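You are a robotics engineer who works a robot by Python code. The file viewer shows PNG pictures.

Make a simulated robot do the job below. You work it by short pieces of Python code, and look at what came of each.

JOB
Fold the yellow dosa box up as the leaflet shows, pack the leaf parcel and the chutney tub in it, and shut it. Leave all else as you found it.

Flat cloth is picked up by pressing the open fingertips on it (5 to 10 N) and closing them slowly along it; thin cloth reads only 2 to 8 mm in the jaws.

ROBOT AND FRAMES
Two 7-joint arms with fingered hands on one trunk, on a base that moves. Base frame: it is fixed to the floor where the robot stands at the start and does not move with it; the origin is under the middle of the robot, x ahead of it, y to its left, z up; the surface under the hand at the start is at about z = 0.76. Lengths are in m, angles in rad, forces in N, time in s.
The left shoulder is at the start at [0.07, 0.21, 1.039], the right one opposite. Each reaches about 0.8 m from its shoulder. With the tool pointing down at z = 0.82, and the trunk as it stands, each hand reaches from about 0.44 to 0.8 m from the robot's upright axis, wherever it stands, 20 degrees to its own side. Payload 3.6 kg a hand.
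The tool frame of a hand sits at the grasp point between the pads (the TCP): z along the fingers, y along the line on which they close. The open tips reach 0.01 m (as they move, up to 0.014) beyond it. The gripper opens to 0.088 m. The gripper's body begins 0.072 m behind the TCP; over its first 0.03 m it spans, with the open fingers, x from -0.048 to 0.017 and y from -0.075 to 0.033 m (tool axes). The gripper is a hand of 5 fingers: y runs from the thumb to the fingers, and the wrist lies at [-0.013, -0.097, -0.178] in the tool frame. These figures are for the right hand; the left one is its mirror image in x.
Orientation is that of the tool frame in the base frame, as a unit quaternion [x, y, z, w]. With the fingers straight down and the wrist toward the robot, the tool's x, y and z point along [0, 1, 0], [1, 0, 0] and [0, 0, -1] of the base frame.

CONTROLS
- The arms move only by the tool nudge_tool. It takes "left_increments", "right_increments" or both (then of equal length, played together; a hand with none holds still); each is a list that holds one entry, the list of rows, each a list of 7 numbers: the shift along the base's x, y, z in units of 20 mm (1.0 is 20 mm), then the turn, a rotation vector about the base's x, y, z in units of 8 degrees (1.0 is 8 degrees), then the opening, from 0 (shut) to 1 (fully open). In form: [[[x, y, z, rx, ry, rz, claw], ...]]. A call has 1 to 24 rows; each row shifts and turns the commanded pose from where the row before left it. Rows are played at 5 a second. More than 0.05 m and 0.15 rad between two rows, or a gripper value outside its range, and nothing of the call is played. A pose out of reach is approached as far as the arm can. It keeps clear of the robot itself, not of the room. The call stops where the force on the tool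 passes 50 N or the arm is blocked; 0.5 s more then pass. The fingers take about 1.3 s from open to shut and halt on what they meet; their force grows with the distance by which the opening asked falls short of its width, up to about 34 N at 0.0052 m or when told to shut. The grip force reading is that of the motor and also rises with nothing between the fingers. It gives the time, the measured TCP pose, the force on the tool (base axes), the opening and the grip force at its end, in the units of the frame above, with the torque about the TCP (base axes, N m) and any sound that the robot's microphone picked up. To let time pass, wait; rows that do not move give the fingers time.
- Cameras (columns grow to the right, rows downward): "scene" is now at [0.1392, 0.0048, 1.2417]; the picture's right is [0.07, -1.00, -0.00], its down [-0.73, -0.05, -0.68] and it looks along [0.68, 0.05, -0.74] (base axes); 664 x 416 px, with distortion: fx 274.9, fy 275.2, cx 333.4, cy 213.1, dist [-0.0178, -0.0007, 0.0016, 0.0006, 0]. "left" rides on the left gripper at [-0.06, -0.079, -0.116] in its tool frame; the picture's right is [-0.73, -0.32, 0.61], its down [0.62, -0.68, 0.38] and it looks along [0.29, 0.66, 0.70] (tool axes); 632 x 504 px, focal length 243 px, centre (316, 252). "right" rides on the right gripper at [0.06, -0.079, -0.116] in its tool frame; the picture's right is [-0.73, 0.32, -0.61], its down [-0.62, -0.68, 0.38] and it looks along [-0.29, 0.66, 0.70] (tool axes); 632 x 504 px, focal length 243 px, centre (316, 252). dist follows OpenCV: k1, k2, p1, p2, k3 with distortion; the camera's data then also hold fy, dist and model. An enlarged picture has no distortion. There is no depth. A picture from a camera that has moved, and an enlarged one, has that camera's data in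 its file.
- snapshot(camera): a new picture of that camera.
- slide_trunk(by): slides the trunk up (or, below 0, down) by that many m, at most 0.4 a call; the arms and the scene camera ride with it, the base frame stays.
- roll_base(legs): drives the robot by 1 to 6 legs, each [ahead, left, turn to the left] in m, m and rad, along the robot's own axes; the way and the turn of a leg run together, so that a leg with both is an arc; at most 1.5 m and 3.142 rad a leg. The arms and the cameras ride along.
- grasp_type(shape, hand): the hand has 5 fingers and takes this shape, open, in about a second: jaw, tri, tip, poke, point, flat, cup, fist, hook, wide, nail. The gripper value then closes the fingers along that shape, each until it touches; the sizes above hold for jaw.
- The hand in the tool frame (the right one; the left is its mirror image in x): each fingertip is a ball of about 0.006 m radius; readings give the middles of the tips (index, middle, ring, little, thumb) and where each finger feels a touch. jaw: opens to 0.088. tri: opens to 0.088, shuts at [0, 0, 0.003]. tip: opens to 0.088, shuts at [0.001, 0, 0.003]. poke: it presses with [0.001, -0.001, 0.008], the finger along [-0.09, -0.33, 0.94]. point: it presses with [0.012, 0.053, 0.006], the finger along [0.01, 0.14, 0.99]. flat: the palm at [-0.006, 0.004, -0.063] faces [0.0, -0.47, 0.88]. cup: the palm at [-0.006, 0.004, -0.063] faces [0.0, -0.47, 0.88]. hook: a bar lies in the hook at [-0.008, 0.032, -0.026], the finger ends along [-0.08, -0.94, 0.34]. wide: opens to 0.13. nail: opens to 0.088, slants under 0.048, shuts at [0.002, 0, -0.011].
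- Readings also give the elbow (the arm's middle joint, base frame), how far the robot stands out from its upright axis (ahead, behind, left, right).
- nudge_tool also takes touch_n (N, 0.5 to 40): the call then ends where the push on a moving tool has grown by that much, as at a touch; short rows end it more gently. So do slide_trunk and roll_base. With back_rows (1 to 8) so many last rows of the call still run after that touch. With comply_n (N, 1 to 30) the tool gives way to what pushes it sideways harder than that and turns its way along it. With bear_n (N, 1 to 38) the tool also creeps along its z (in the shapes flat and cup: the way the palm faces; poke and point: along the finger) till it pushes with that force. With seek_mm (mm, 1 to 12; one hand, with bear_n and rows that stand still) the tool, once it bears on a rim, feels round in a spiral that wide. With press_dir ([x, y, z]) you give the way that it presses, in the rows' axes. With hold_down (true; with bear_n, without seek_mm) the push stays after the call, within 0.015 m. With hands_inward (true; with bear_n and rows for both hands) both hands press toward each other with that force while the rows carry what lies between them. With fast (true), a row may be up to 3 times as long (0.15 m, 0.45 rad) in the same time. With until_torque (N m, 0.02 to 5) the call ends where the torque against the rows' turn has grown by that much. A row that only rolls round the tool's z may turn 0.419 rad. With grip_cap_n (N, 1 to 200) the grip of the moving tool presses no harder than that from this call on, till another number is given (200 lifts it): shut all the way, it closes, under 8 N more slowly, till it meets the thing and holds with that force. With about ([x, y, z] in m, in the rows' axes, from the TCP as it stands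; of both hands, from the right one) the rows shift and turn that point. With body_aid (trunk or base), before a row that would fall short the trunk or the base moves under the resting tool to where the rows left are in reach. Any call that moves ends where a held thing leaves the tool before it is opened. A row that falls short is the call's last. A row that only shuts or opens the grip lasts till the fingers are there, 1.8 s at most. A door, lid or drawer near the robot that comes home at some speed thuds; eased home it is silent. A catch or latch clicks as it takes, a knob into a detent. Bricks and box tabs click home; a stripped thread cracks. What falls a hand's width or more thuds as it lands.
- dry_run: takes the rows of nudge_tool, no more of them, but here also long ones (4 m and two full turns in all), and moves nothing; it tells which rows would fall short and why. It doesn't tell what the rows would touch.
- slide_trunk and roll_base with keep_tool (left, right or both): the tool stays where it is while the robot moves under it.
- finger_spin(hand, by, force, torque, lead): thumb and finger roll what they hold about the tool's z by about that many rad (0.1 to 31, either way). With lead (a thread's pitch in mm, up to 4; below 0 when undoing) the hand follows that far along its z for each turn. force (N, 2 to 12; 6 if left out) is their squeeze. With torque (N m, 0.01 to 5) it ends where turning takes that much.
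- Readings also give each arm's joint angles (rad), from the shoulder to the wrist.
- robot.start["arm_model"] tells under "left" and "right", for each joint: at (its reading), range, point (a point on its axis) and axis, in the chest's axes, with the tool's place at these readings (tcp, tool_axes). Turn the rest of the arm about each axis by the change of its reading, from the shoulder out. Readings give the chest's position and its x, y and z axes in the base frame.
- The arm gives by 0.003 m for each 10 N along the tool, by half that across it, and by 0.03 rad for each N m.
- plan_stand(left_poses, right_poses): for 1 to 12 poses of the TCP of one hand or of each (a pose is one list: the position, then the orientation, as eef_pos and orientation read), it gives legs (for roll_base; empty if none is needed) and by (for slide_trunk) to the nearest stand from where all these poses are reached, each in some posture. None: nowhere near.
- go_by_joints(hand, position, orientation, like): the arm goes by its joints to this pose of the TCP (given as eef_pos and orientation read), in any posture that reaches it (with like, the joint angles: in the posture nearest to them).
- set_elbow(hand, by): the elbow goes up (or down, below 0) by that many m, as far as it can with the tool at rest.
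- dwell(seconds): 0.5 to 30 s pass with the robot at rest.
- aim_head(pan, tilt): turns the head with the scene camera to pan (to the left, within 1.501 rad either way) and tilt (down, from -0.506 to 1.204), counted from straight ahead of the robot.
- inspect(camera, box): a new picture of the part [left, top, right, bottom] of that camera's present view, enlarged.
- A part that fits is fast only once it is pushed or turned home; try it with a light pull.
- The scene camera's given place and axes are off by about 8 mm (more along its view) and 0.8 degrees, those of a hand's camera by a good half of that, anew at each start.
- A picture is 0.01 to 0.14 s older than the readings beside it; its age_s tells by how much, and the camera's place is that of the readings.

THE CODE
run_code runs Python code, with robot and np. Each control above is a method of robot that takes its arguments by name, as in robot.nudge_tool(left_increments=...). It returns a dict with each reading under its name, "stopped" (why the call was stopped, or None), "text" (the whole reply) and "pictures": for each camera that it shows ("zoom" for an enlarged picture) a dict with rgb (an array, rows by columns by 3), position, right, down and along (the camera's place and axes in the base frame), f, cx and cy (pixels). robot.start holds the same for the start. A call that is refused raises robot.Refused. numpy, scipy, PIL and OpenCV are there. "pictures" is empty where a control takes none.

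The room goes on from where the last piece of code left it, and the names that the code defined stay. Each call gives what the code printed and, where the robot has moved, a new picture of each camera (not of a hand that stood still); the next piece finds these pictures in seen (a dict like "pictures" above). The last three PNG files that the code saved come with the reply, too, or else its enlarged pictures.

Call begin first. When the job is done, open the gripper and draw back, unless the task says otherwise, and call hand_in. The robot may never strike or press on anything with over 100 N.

Request:
begin()

```text
The code runs in /workdir/runs/start0.
time_s: 0.0
left_eef_pos: [0.552, 0.1386, 0.9697]
left_orientation: [0.707, 0.708, -0.001, -0.002]
left_force: [-0.1, 0.8, 0.5]
left_torque: [-0.01, -0.02, -0.02]
left_grip_width: 0.0876
left_grip_force: 0.0
left_shape: jaw
left_fingertips: [[-0.0042, 0.0486, 0.0022], [0.0089, 0.0503, 0.0035], [0.0228, 0.0498, 0.0001], [0.0356, 0.0481, -0.0165], [0.0002, -0.0499, 0.0016]]
left_joint angles: [1.848, 0.757, -1.571, 1.873, 1.236, -1.412, 1.143]
left_elbow: [0.3035, 0.4013, 1.1075]
right_eef_pos: [0.4351, -0.3667, 0.953]
right_orientation: [0.707, 0.707, 0.0, -0.001]
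right_force: [0.5, -0.7, -0.7]
right_torque: [-0.03, 0.01, -0.01]
right_grip_width: 0.0876
right_grip_force: 0.0
right_shape: jaw
right_fingertips: [[0.0043, 0.0493, 0.0019], [-0.0098, 0.0496, 0.0022], [-0.0233, 0.05, 0.0], [-0.0359, 0.0472, -0.0167], [-0.0008, -0.0499, 0.0015]]
right_joint angles: [0.279, 1.913, -0.147, 2.183, 1.545, -0.958, 0.66]
right_elbow: [0.0698, -0.5014, 1.143]
trunk travel left (down, up): [-0.575, 0.365]
robot x, y, heading: [0.0018, 0.0024, 0.001]
stands out: [0.615, 0.267, 0.461, 0.577]
chest position: [0.0024, -0.0009, 1.0384]
chest axes: [[1.0, 0.0, -0.0022], [0.0, 1.0, 0.0007], [0.0022, -0.0007, 1.0]]
head pan, tilt: [0.066, 0.826]
at 0 s; pictures: scene, right, left
```

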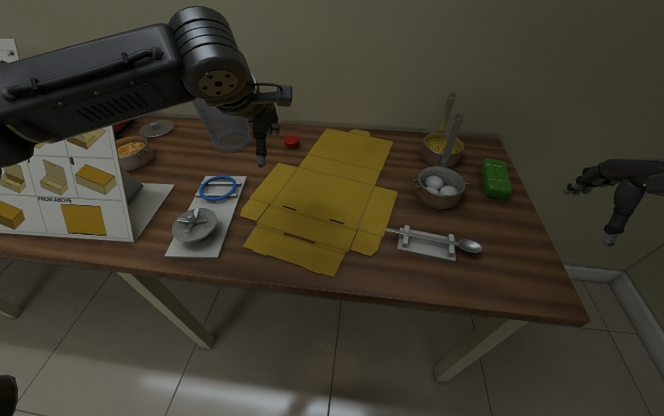

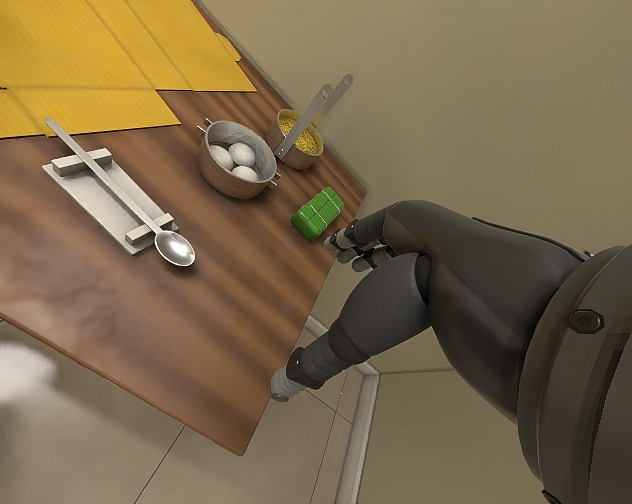

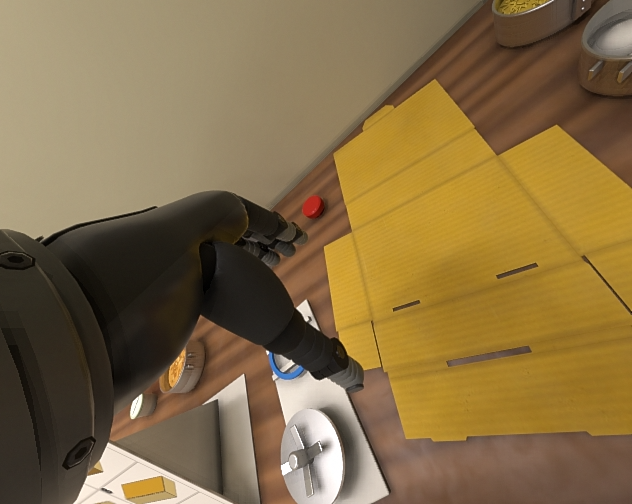

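```python
print(robot.start.keys())
print(robot.start['arm_model'])
from PIL import Image
def save(p,name,scale=1):
    im=Image.fromarray(p['rgb'])
    if scale!=1: im=im.resize((int(im.width*scale),int(im.height*scale)),Image.LANCZOS)
    im.save(name)
r=robot.inspect(camera='scene',box=[0,100,180,260]); print(r['text']); save(r['pictures']['zoom'],'a.png')
r=robot.inspect(camera='scene',box=[220,110,420,290]); save(r['pictures']['zoom'],'b.png')
print({k:v for k,v in r['pictures']['zoom'].items() if k!='rgb'})
print({k:v for k,v in robot.start['pictures']['scene'].items() if k!='rgb'})
```

```text
dict_keys(['stopped', 'text', 'time_s', 'left_eef_pos', 'left_orientation', 'left_force', 'left_torque', 'left_grip_width', 'left_grip_force', 'left_shape', 'left_fingertips', 'left_joint angles', 'left_elbow', 'right_eef_pos', 'right_orientation', 'right_force', 'right_torque', 'right_grip_width', 'right_grip_force', 'right_shape', 'right_fingertips', 'right_joint angles', 'right_elbow', 'trunk travel left (down, up)', 'robot x, y, heading', 'stands out', 'chest position', 'chest axes', 'head pan, tilt', 'pictures', 'arm_model'])
{'left': {'at': [1.84865, 0.7573, -1.5708, 1.87221, 1.23657, -1.41197, 1.14267], 'range': [[-1.15192, 2.96706], [-0.40143, 2.56563], [-2.56563, 2.56563], [0.03491, 2.51327], [-2.86234, 2.86234], [-1.41372, 1.41372], [-3.00197, 3.00197]], 'point': [[0.0677, 0.1431, 0.0002], [0.0677, 0.211, 0.0001], [0.1319, 0.2743, 0.0186], [0.3011, 0.4007, 0.0672], [0.3657, 0.3298, 0.0858], [0.4495, 0.152, 0.11], [0.4827, 0.152, 0.0662]], 'axis': [[0.0, -1.0, 0.0007], [-0.2764, 0.0007, 0.961], [-0.6984, -0.6871, -0.2004], [0.2764, -0.0007, -0.961], [-0.4231, 0.8978, -0.1224], [-0.7244, -0.4163, -0.5494], [-0.6043, -0.0001, 0.7968]], 'slides': [False, False, False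, False, False, False, False], 'tcp': [0.5469, 0.1394, -0.0675], 'tool_axes': [[-0.001, 1.0, -0.0007], [1.0, 0.001, 0.0031], [0.0031, -0.0007, -1.0]]}, 'right': {'at': [0.27978, 1.91253, -0.14643, 2.18306, 1.54531, -0.95801, 0.65939], 'range': [[-1.15192, 2.96706], [-0.40143, 2.56563], [-2.56563, 2.56563], [0.03491, 2.51327], [-2.86234, 2.86234], [-1.41372, 1.41372], [-3.00197, 3.00197]], 'point': [[0.0677, -0.1416, 0.0004], [0.0677, -0.2096, 0.0004], [0.0591, -0.2962, 0.0301], [0.0678, -0.4999, 0.1036], [0.1625, -0.4765, 0.1073], [0.3333, -0.3772, 0.0938], [0.3665, -0.3772, 0.05]], 'axis': [[0.0, -1.0, 0.0007], [-0.9605, -0.0002, -0.2783], [-0.0933, -0.942, 0.3225], [-0.1192, 0.3322, 0.9357], [0.8625, 0.5015, -0.0681], [0.4886, -0.7901, 0.3701], [0.6039, 0.0001, -0.7971]], 'slides': [False, False, False, False, False, False, False], 'tcp': [0.4307, -0.3646, -0.0838], 'tool_axes': [[-0.0003, 1.0, -0.0001], [1.0, 0.0003, 0.0026], [0.0026, -0.0001, -1.0]]}}
2.51 times; it has an f, cx and cy of its own
{'position': array([0.1392, 0.0048, 1.2417]), 'right': array([ 6.570e-02, -9.978e-01, -8.000e-04]), 'down': array([-0.7344, -0.0478, -0.677 ]), 'along': array([ 0.6755,  0.0451, -0.736 ]), 'f': 630.7, 'cx': 363.3, 'cy': 238.2, 'age_s': 0.019}
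{'position': array([0.1392, 0.0048, 1.2417]), 'right': array([ 6.570e-02, -9.978e-01, -8.000e-04]), 'down': array([-0.7344, -0.0478, -0.677 ]), 'along': array([ 0.6755,  0.0451, -0.736 ]), 'f': 274.9, 'cx': 333.4, 'cy': 213.1, 'fy': 275.2, 'dist': array([-0.0178, -0.0007,  0.0016,  0.0006,  0.    ]), 'model': 'radial', 'age_s': 0.019}
at 0 s; pictures: a.png, b.png
```

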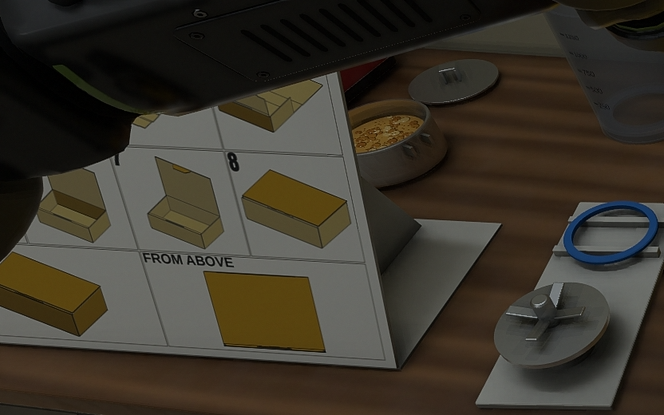

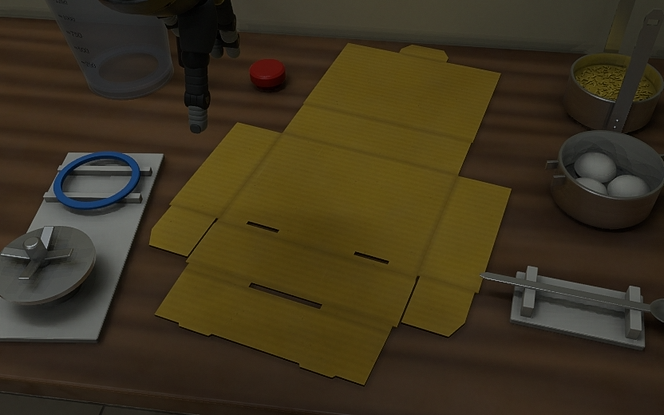

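```python
import cv2, json
from scipy.spatial.transform import Rotation as R
np.set_printoptions(precision=4,suppress=True,linewidth=160)
last=dict(robot.start)
def upd(r):
    global last
    for k,v in r.items():
        if k!='pictures': last[k]=v
    return r
def pos(h): return np.array(last[h+'_eef_pos'],float)
def rot(h): return R.from_quat(last[h+'_orientation'])
def brief(r,hs=('left','right')):
    s='t=%.1f stop=%s'%(r.get('time_s',-1),r.get('stopped'))
    for h in hs:
        if h+'_eef_pos' in r:
            s+='\n %s p=%s q=%s F=%s w=%.4f gf=%.1f'%(h,np.round(r[h+'_eef_pos'],4),np.round(r[h+'_orientation'],3),r[h+'_force'],r[h+'_grip_width'],r[h+'_grip_force'])
    print(s)
def ray(p,u,v):
    if 'dist' in p and p.get('dist') is not None:
        K=np.array([[p['f'],0,p['cx']],[0,p.get('fy',p['f']),p['cy']],[0,0,1.]])
        x,y=cv2.undistortPoints(np.array([[[u,v]]],float),K,np.array(p['dist'],float))[0,0]
    else:
        x=(u-p['cx'])/p['f']; y=(v-p['cy'])/p['f']
    d=np.array(p['along'])+x*np.array(p['right'])+y*np.array(p['down'])
    return np.array(p['position']),d/np.linalg.norm(d)
def onz(p,u,v,z=0.76):
    o,d=ray(p,u,v); return o+d*(z-o[2])/d[2]
def proj(p,X):
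    X=np.atleast_2d(X)-np.array(p['position'])
    z=X@np.array(p['along']); x=X@np.array(p['right'])/z; y=X@np.array(p['down'])/z
    if p.get('dist') is not None:
        k1,k2,p1,p2,k3=p['dist']; r2=x*x+y*y; c=1+k1*r2+k2*r2**2+k3*r2**3
        x,y=x*c+2*p1*x*y+p2*(r2+2*x*x), y*c+p1*(r2+2*y*y)+2*p2*x*y
    return np.c_[p['cx']+p['f']*x,p['cy']+p.get('fy',p['f'])*y]
def tri(obs):
    A=np.zeros((3,3));b=np.zeros(3)
    for p,u,v in obs:
        o,d=ray(p,u,v); M=np.eye(3)-np.outer(d,d); A+=M; b+=M@o
    X=np.linalg.solve(A,b)
    return X,[np.linalg.norm(np.cross(ray(p,u,v)[1],X-ray(p,u,v)[0])) for p,u,v in obs]
def bright(a,g=0.6):
    return (255*(a/255.)**g).astype(np.uint8)
def save(p,name,scale=1,g=1):
    a=p['rgb'] if isinstance(p,dict) else p
    if g!=1: a=bright(a,g)
    im=Image.fromarray(a)
    if scale!=1: im=im.resize((int(im.width*scale),int(im.height*scale)),Image.LANCZOS)
    im.save(name)
def zoom(cam,box,name='z.png',scale=1,g=1):
    p=robot.inspect(camera=cam,box=[int(b) for b in box])['pictures']['zoom']; save(p,name,scale,g); return p
def snap(cam):
    return robot.snapshot(camera=cam)['pictures'][cam]
S0=robot.start['pictures']
r=upd(robot.aim_head(pan=0.8,tilt=0.6)); print(r['text'])
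```

```text
time_s: 1.5
left_eef_pos: [0.5519, 0.1389, 0.9701]
left_orientation: [0.707, 0.708, 0.0, -0.002]
left_force: [-0.5, 0.5, -0.1]
left_torque: [0.01, 0.02, 0.01]
left_grip_width: 0.0876
left_grip_force: 0.1
left_shape: jaw
left_fingertips: [[-0.0042, 0.0486, 0.0022], [0.0089, 0.0503, 0.0035], [0.0228, 0.0498, 0.0001], [0.0356, 0.0481, -0.0165], [0.0002, -0.0499, 0.0016]]
left_joint angles: [1.85, 0.757, -1.571, 1.871, 1.237, -1.414, 1.141]
left_elbow: [0.3035, 0.4013, 1.1075]
right_eef_pos: [0.4354, -0.3663, 0.9532]
right_orientation: [0.707, 0.707, -0.001, -0.002]
right_force: [0.0, 0.7, 0.5]
right_torque: [-0.02, 0.0, 0.01]
right_grip_width: 0.0876
right_grip_force: 0.1
right_shape: jaw
right_fingertips: [[0.0043, 0.0493, 0.0019], [-0.0098, 0.0496, 0.0022], [-0.0233, 0.05, 0.0], [-0.0359, 0.0472, -0.0167], [-0.0008, -0.0499, 0.0015]]
right_joint angles: [0.274, 1.911, -0.14, 2.182, 1.546, -0.96, 0.66]
right_elbow: [0.0739, -0.5013, 1.1442]
trunk travel left (down, up): [-0.575, 0.365]
robot x, y, heading: [0.0018, 0.0024, 0.001]
stands out: [0.615, 0.267, 0.461, 0.577]
chest position: [0.0024, -0.0009, 1.0384]
chest axes: [[1.0, 0.0, -0.0022], [0.0, 1.0, 0.0007], [0.0022, -0.0007, 1.0]]
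head pan, tilt: [0.801, 0.602]
at 1 s; pictures: scene
```

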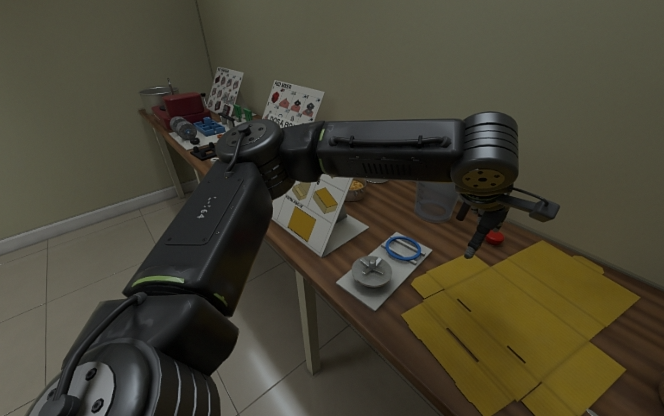

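```python
cmd={}   # commanded grip
grip={'left':1.0,'right':1.0}
def rows_to(h,p=None,q=None,g=None,n=None,step=0.03,astep=0.12,p0=None,q0=None):
    p0=pos(h) if p0 is None else np.array(p0); q0=rot(h) if q0 is None else q0
    dp=np.zeros(3) if p is None else np.array(p,float)-p0
    rv=np.zeros(3) if q is None else (q*q0.inv()).as_rotvec()
    if n is None: n=max(1,int(np.ceil(max(np.linalg.norm(dp)/step,np.linalg.norm(rv)/astep))))
    gg=grip[h] if g is None else g
    return [list(map(float,dp/n/0.02))+list(map(float,rv/n/np.radians(8)))+[float(gg)] for _ in range(n)]
def play(h,rows,quiet=False,**kw):
    r=None
    for i in range(0,len(rows),24):
        r=upd(robot.nudge_tool(**{h+'_increments':[rows[i:i+24]]},**kw))
        grip[h]=rows[i:i+24][-1][6]
        if r['stopped']: break
    if not quiet: brief(r,(h,))
    return r
def move(h,p=None,q=None,g=None,n=None,step=0.03,astep=0.12,quiet=False,**kw):
    return play(h,rows_to(h,p,q,g,n,step,astep),quiet,**kw)
r=move('left',[0.45,0.10,1.15])
print(r['text'])
```

```text
t=4.4 stop=None
 left p=[0.4507 0.0997 1.1493] q=[ 0.707  0.708  0.    -0.002] F=[-0.8, 1.3, 0.3] w=0.0876 gf=0.1
time_s: 4.4
left_eef_pos: [0.4507, 0.0997, 1.1493]
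left_orientation: [0.707, 0.708, 0.0, -0.002]
left_force: [-0.8, 1.3, 0.3]
left_torque: [-0.02, -0.01, 0.02]
left_grip_width: 0.0876
left_grip_force: 0.1
left_shape: jaw
left_fingertips: [[-0.0042, 0.0486, 0.0022], [0.0089, 0.0503, 0.0035], [0.0228, 0.0498, 0.0001], [0.0356, 0.0481, -0.0165], [0.0002, -0.0499, 0.0016]]
left_joint angles: [2.728, 0.571, -2.032, 1.813, 1.955, -1.323, 1.094]
left_elbow: [0.1881, 0.3553, 1.2835]
right_eef_pos: [0.4347, -0.367, 0.9528]
right_orientation: [0.707, 0.707, -0.001, -0.002]
right_force: [0.5, -0.9, 0.5]
right_torque: [0.01, 0.01, 0.02]
right_grip_width: 0.0876
right_grip_force: 0.1
right_shape: jaw
right_fingertips: [[0.0043, 0.0493, 0.0019], [-0.0098, 0.0496, 0.0022], [-0.0233, 0.05, 0.0], [-0.0359, 0.0472, -0.0167], [-0.0008, -0.0499, 0.0015]]
right_joint angles: [0.278, 1.911, -0.145, 2.182, 1.545, -0.958, 0.658]
right_elbow: [0.0739, -0.5013, 1.1442]
left joints allow a turn about the tool's z of: [1.571, -0.698]
trunk travel left (down, up): [-0.575, 0.365]
robot x, y, heading: [0.0018, 0.0024, 0.001]
stands out: [0.514, 0.267, 0.425, 0.577]
chest position: [0.0019, -0.0018, 1.0399]
chest axes: [[1.0, 0.0, -0.0017], [0.0, 1.0, 0.0008], [0.0017, -0.0008, 1.0]]
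head pan, tilt: [0.801, 0.602]
at 4 s; pictures: scene, left
```

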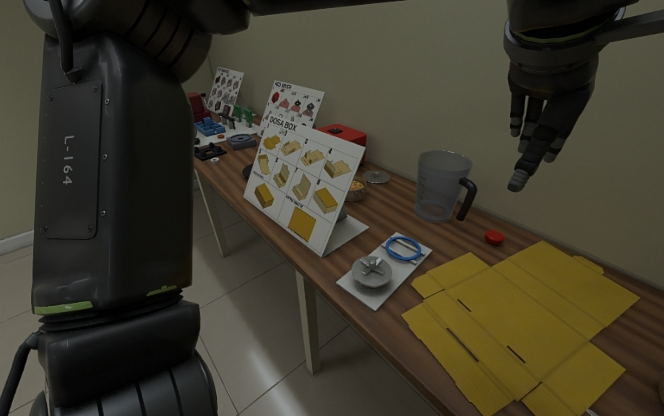

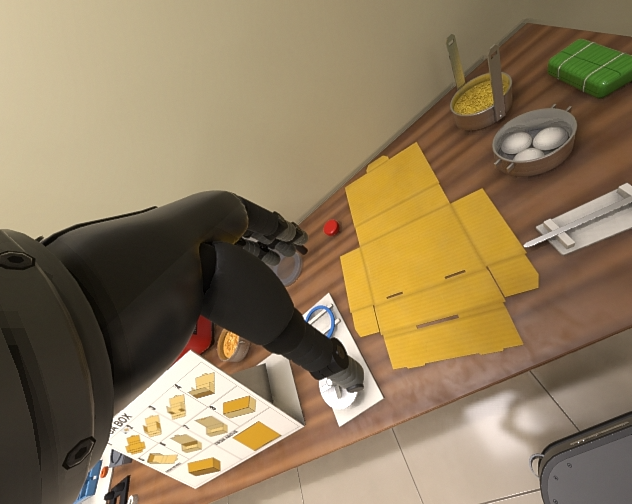

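```python
zoom('scene',[235,110,375,260],'a.png',2,0.7)
zoom('left',[90,345,310,495],'b.png',2)
```

```text
at 4 s; pictures: a.png, b.png
```

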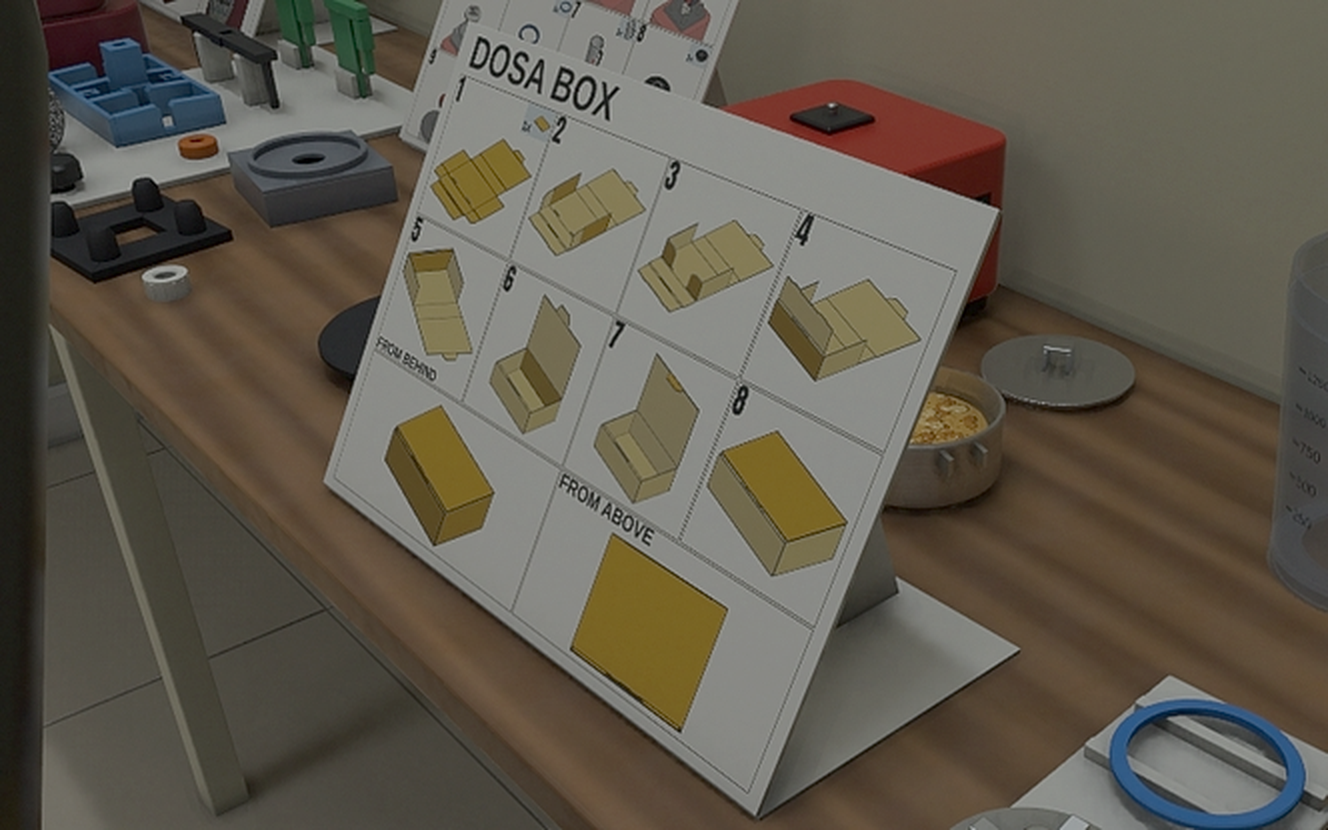

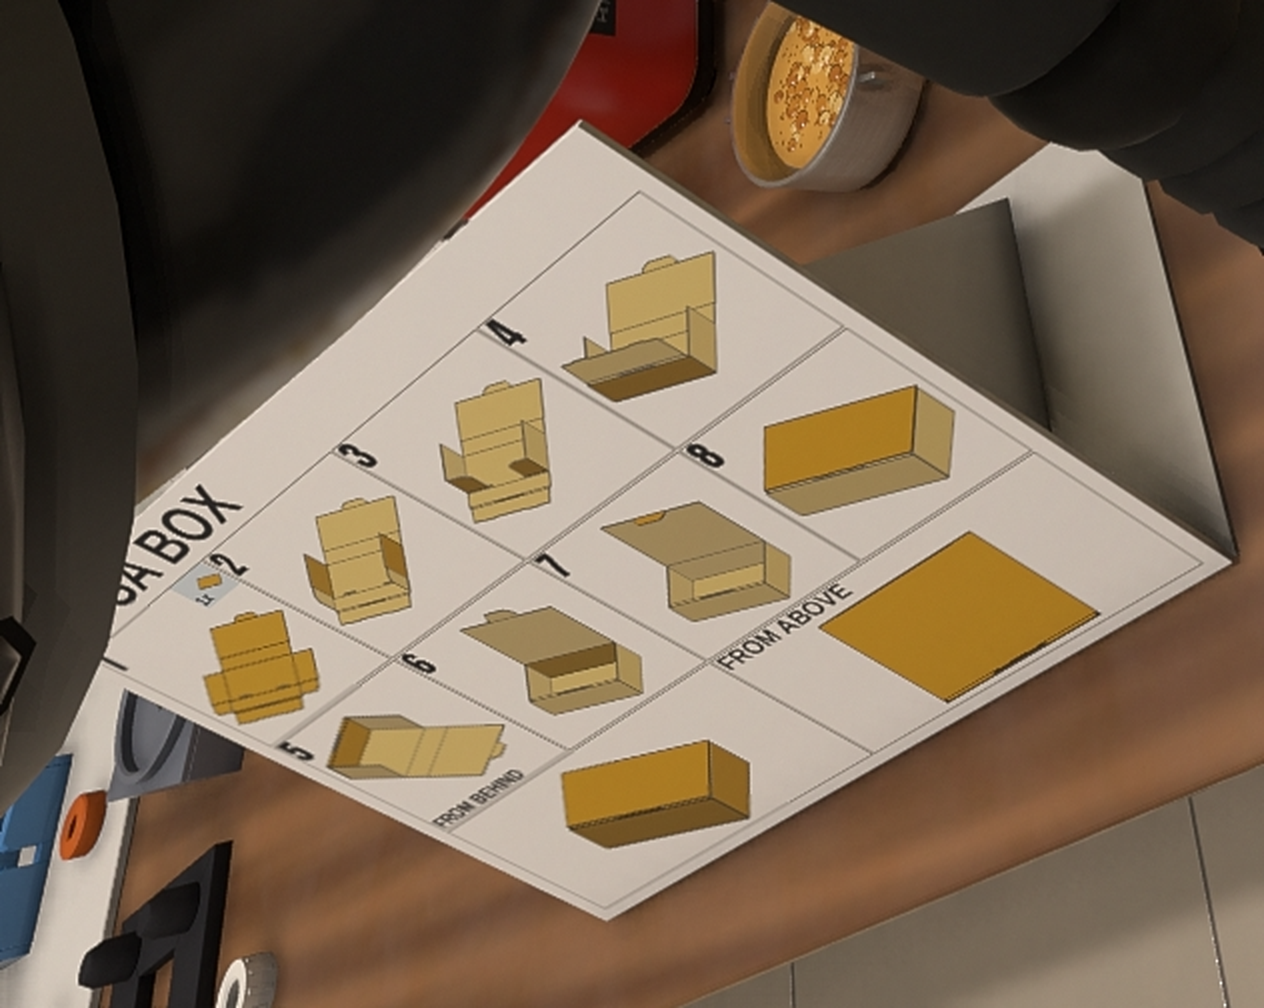

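```python
sc=snap('scene')
# leaflet corners in scene picture
zs=[zoom('scene',b,'z.png') for b in ([245,112,320,175],[295,125,365,190],[245,150,320,215],[285,160,355,225])]
print([ (z['f'],z['rgb'].shape) for z in zs])
p=zoom('scene',[235,110,375,260])
C=[(470,25),(998,208),(760,815),(325,483)]
C=[(u/2,v/2) for u,v in C]
dirs=np.array([ray(p,u,v)[1] for u,v in C])+p['position']
W,H=1500,1250
out=np.zeros((H,W,3),np.uint8)
for z in [p]+zs:
    src=proj(z,dirs).astype(np.float32)
    M=cv2.getPerspectiveTransform(src,np.float32([[0,0],[W,0],[W,H],[0,H]]))
    w=cv2.warpPerspective(z['rgb'],M,(W,H),flags=cv2.INTER_CUBIC)
    m=cv2.warpPerspective(np.ones(z['rgb'].shape[:2],np.uint8),M,(W,H),flags=cv2.INTER_NEAREST)
    m=cv2.erode(m,np.ones((9,9),np.uint8))>0
    out[m]=w[m]
save(np.clip(out*1.9,0,255).astype(np.uint8),'a.png')
```

```text
[(1793.4, (415, 664, 3)), (1748.3, (415, 664, 3)), (1748.3, (415, 664, 3)), (1755.3, (415, 664, 3))]
at 4 s; pictures: z.png, a.png
```

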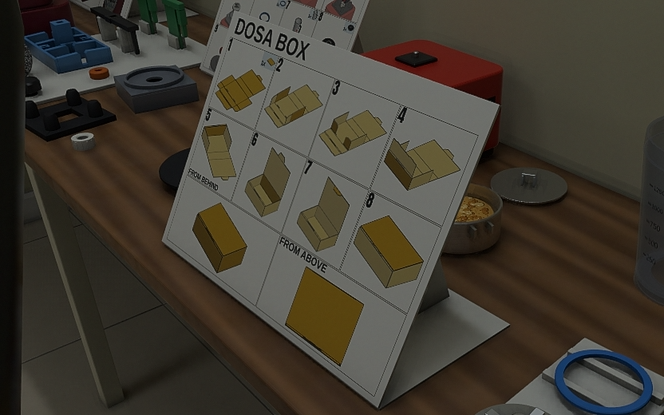

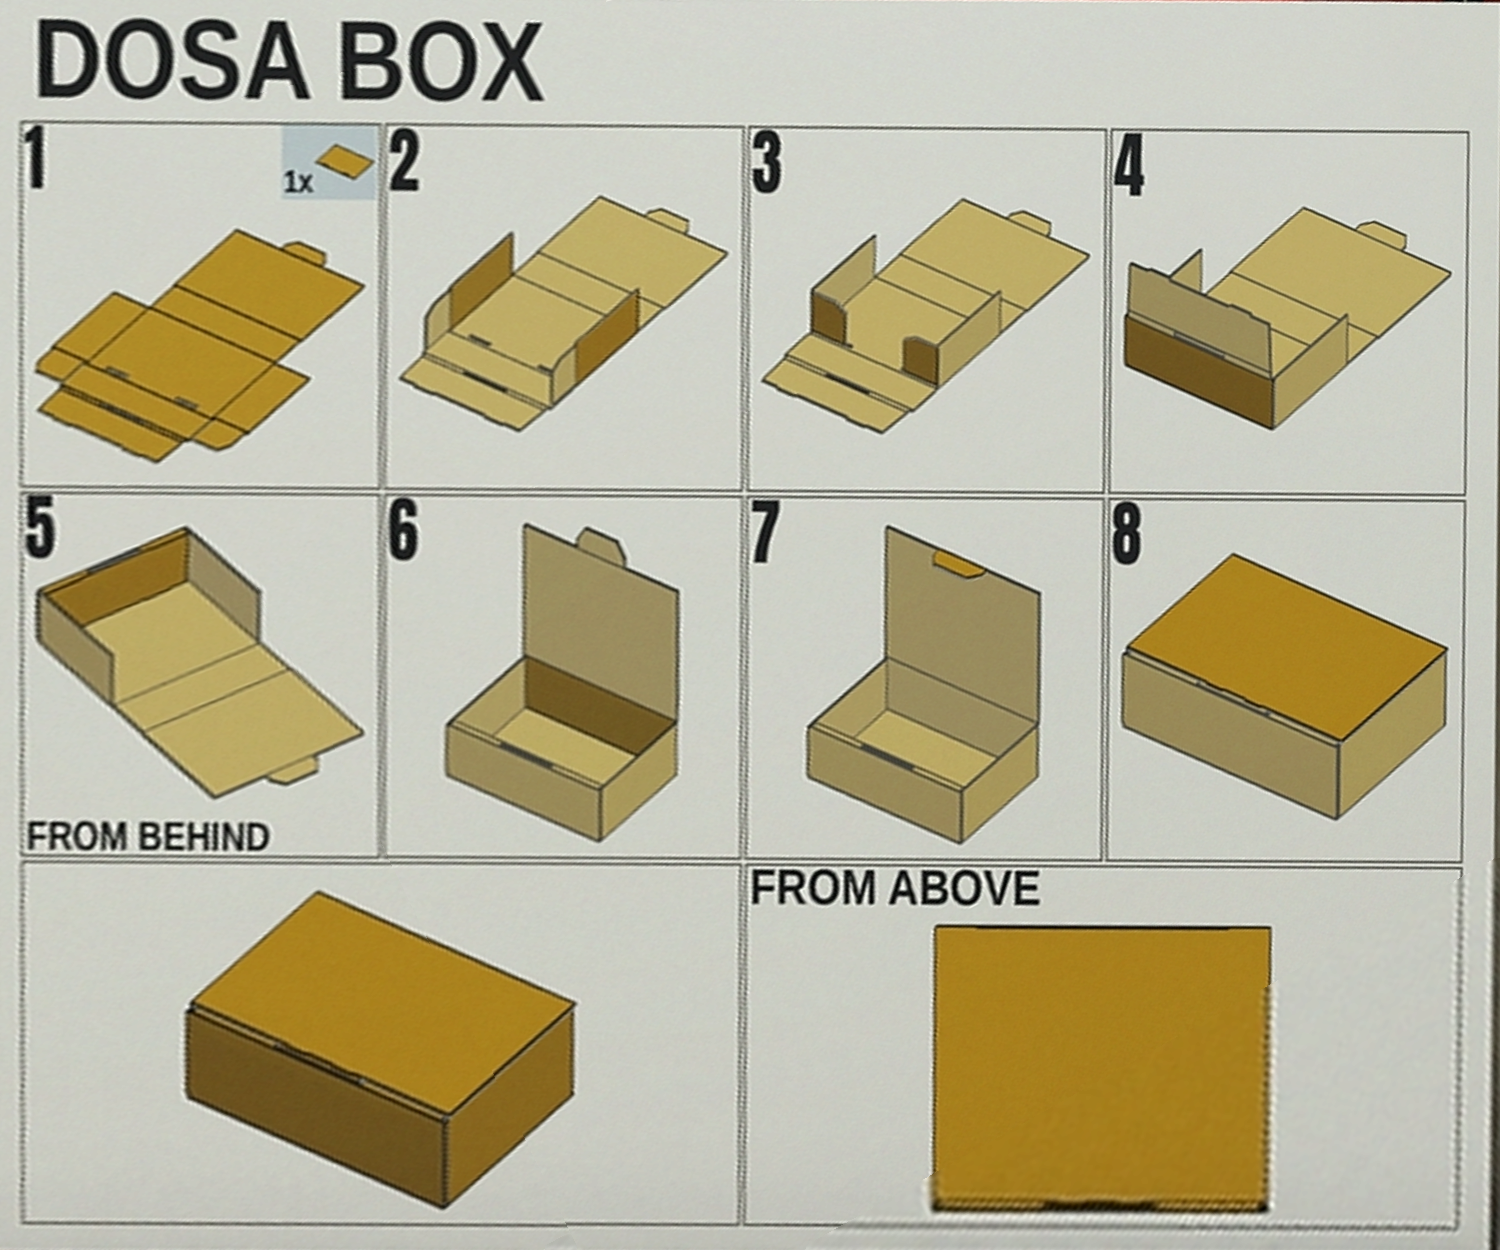

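```python
r=move('left',[0.42,0.22,1.12],quiet=True)
r=upd(robot.aim_head(pan=0.0,tilt=0.85))
sc=r['pictures']['scene']
print({k:v for k,v in sc.items() if k!='rgb'})
```

```text
Traceback (most recent call last):
  File "code6", line 4, in <module>
    sc=r['pictures']['scene']
       ~~~~~~~~~~~~~^^^^^^^^^
KeyError: 'scene'
at 7 s; pictures: scene, left
```

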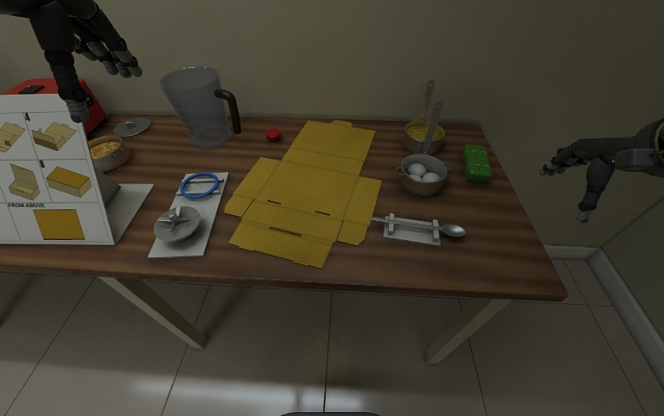

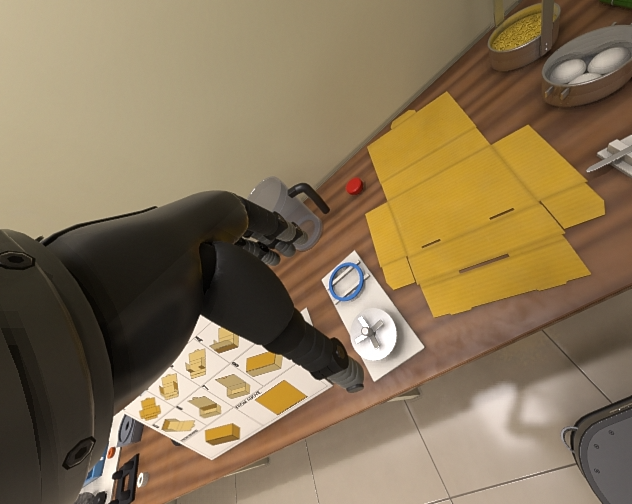

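```python
def ortho(ps,x0,x1,y0,y1,z=0.76,res=0.0005,grid=0.02,g=0.7):
    # image: up = +x, left = +y
    H=int((x1-x0)/res);W=int((y1-y0)/res)
    xs=x1-(np.arange(H)+.5)*res; ys=y1-(np.arange(W)+.5)*res
    X=np.stack(np.meshgrid(xs,ys,indexing='ij'),-1).reshape(-1,2); X=np.c_[X,np.full(len(X),z)]
    out=np.zeros((H,W,3),np.uint8)
    for p in ps:
        uv=proj(p,X).reshape(H,W,2).astype(np.float32)
        w=cv2.remap(p['rgb'],uv[...,0],uv[...,1],cv2.INTER_CUBIC)
        h_,w_=p['rgb'].shape[:2]
        m=(uv[...,0]>2)&(uv[...,0]<w_-3)&(uv[...,1]>2)&(uv[...,1]<h_-3)
        out[m]=w[m]
    out=bright(out,g).copy()
    if grid:
        for x in np.arange(np.ceil(x0/grid)*grid,x1,grid):
            v=int((x1-x)/res); cv2.line(out,(0,v),(12,v),(255,255,255),1); cv2.putText(out,'%.2f'%x,(14,v+4),0,0.4,(255,255,255),1)
            for y in np.arange(np.ceil(y0/grid)*grid,y1,grid):
                cv2.circle(out,(int((y1-y)/res),v),1,(0,0,255),-1)
        for y in np.arange(np.ceil(y0/grid)*grid,y1,grid):
            u=int((y1-y)/res); cv2.line(out,(u,0),(u,12),(255,255,255),1); cv2.putText(out,'%.2f'%y,(u-16,24),0,0.36,(255,255,255),1)
    return out
sc=snap('scene')
zs=[zoom('scene',b) for b in ([215,110,395,280],[270,112,385,185],[220,150,330,220],[290,160,400,230],[220,200,330,270],[290,205,400,275])]
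o=ortho([sc]+zs,0.36,0.90,-0.18,0.28); save(o,'a.png')
zoom('scene',[245,115,305,155],'b.png',1,0.6)
zoom('scene',[440,135,520,195],'c.png',1,0.6)
```

```text
at 7 s; pictures: a.png, b.png, c.png
```

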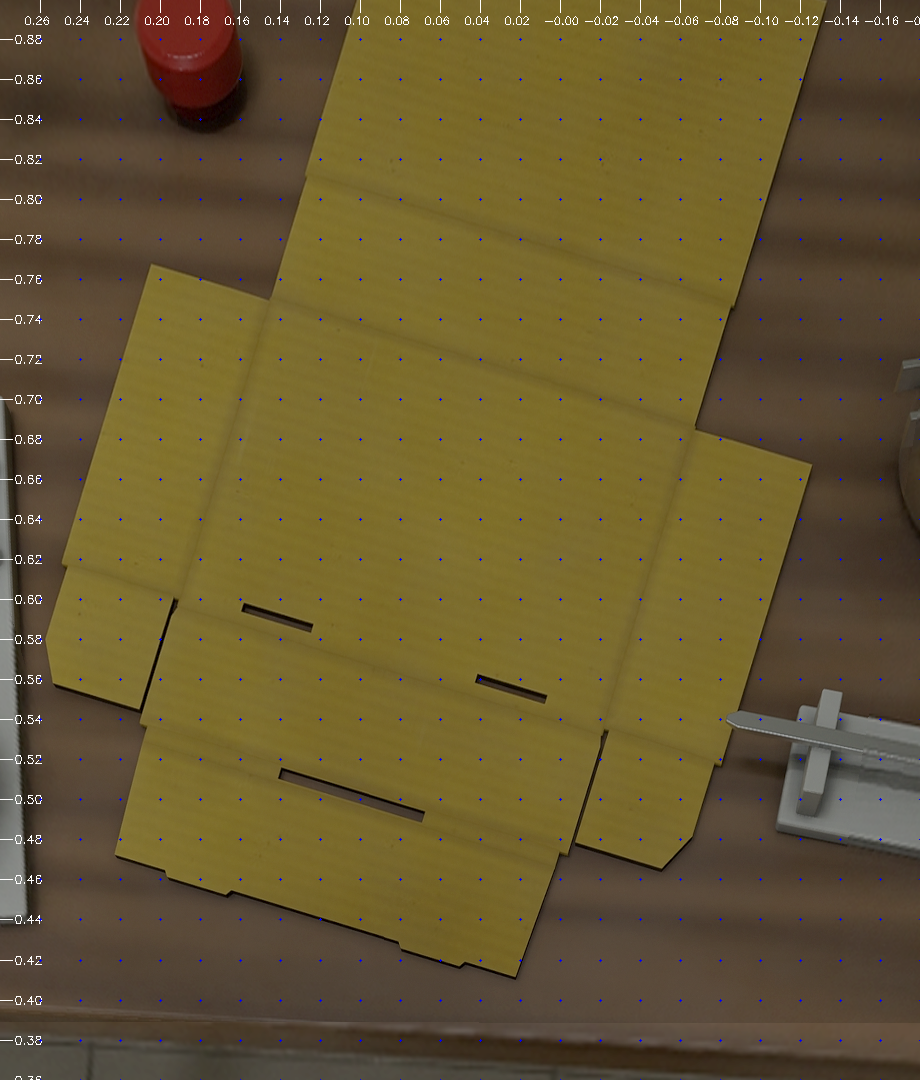

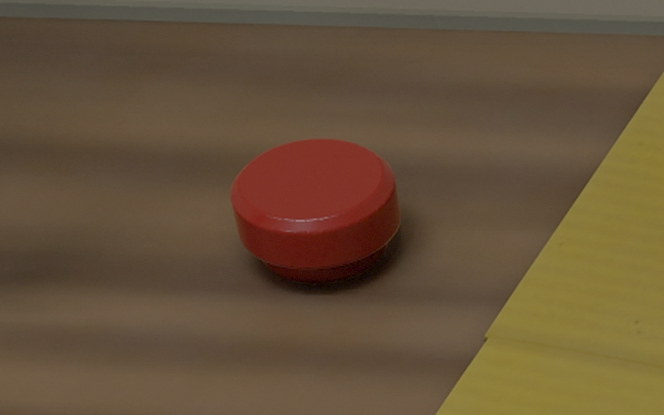

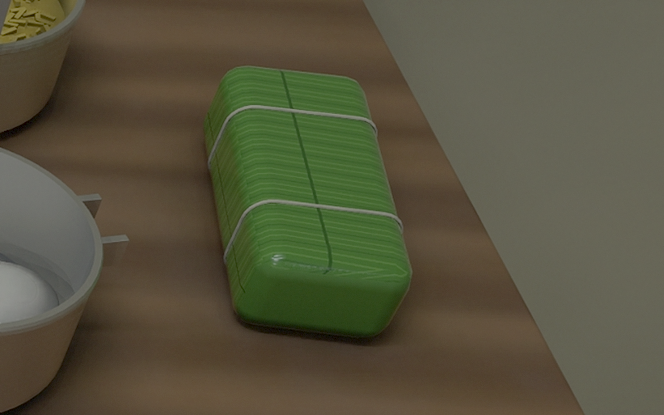

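```python
zoom('right',[0,60,200,220],'a.png',2)
r=upd(robot.aim_head(pan=0.9,tilt=0.4))
zoom('scene',[200,100,420,260],'b.png',2,0.7)
```

```text
at 9 s; pictures: scene, a.png, b.png
```

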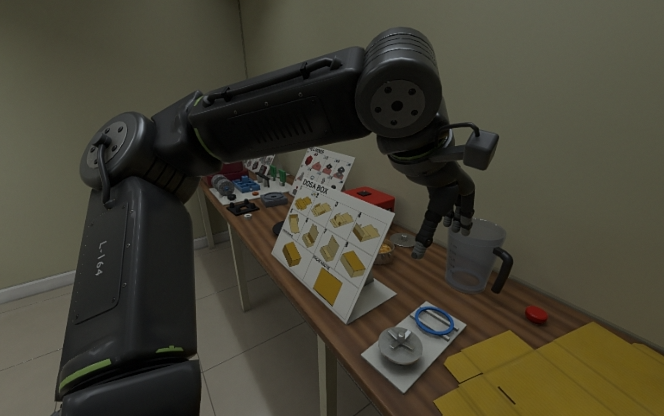

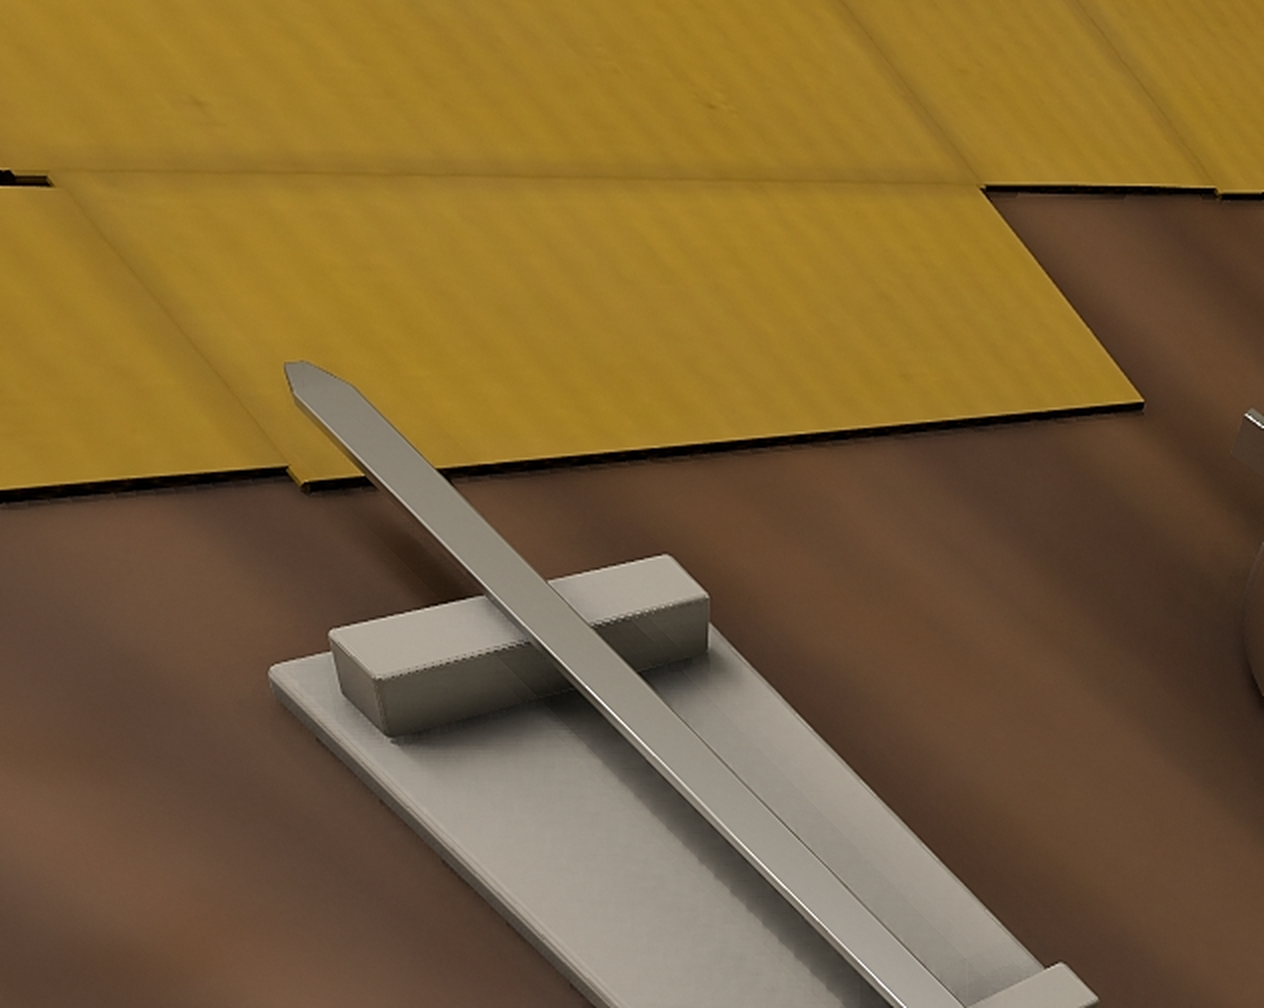

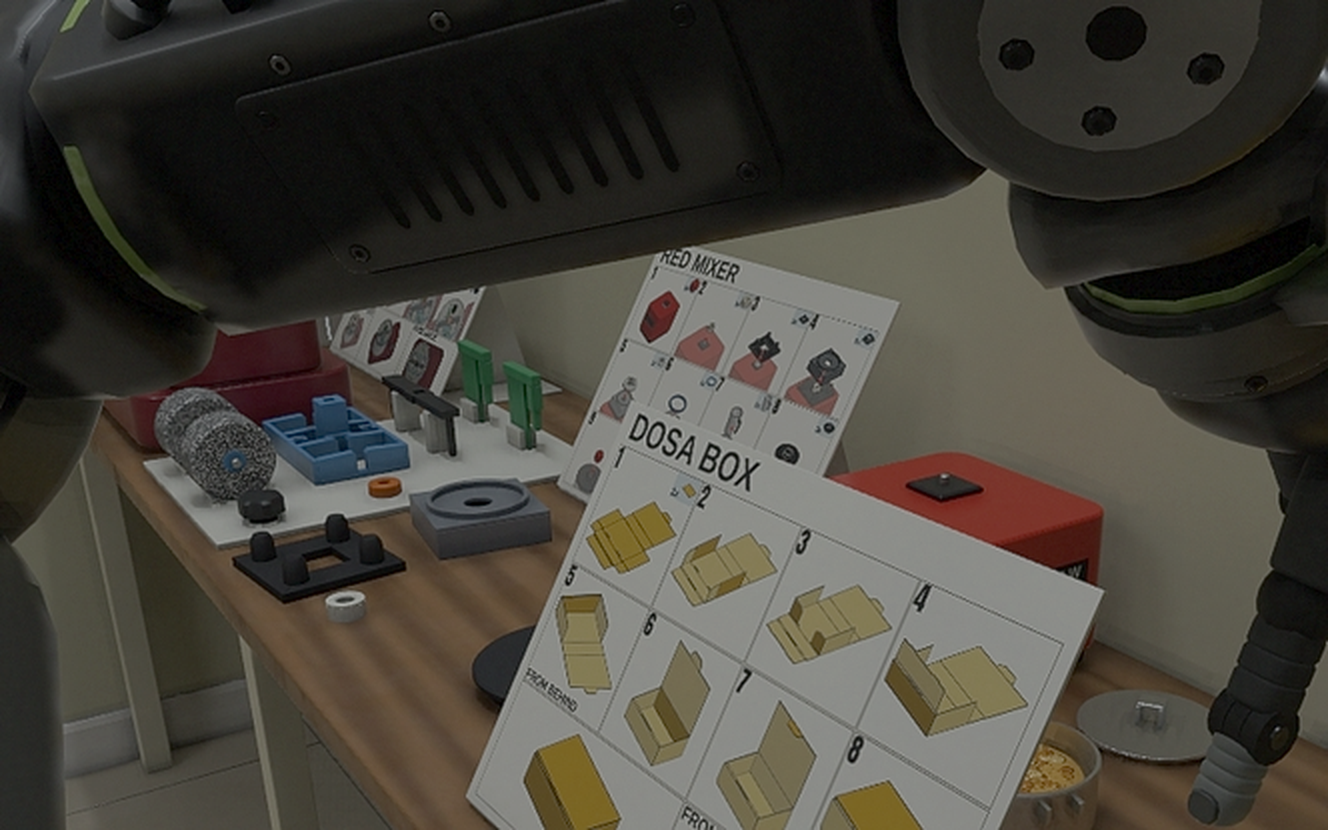

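```python
r=upd(robot.slide_trunk(by=0.3)); brief(r)
r=move('left',[0.40,0.05,1.30],quiet=False)
r=upd(robot.aim_head(pan=0.0,tilt=0.9))
save(snap('scene'),'a.png',2,0.7)
r=upd(robot.aim_head(pan=0.9,tilt=0.7))
save(snap('scene'),'b.png',2,0.7)
```

```text
t=13.3 stop=None
 left p=[0.4203 0.2223 1.4188] q=[ 0.707  0.708 -0.001 -0.003] F=[0.4, 0.1, -0.2] w=0.0876 gf=0.1
 right p=[ 0.4354 -0.3668  1.2512] q=[ 0.707  0.707 -0.001 -0.002] F=[0.2, -0.7, 0.0] w=0.0876 gf=0.0
t=15.5 stop=None
 left p=[0.3995 0.0503 1.2993] q=[ 0.706  0.708  0.    -0.002] F=[-0.9, -0.1, -0.4] w=0.0876 gf=0.0
at 19 s; pictures: scene, right, left, a.png, b.png
```

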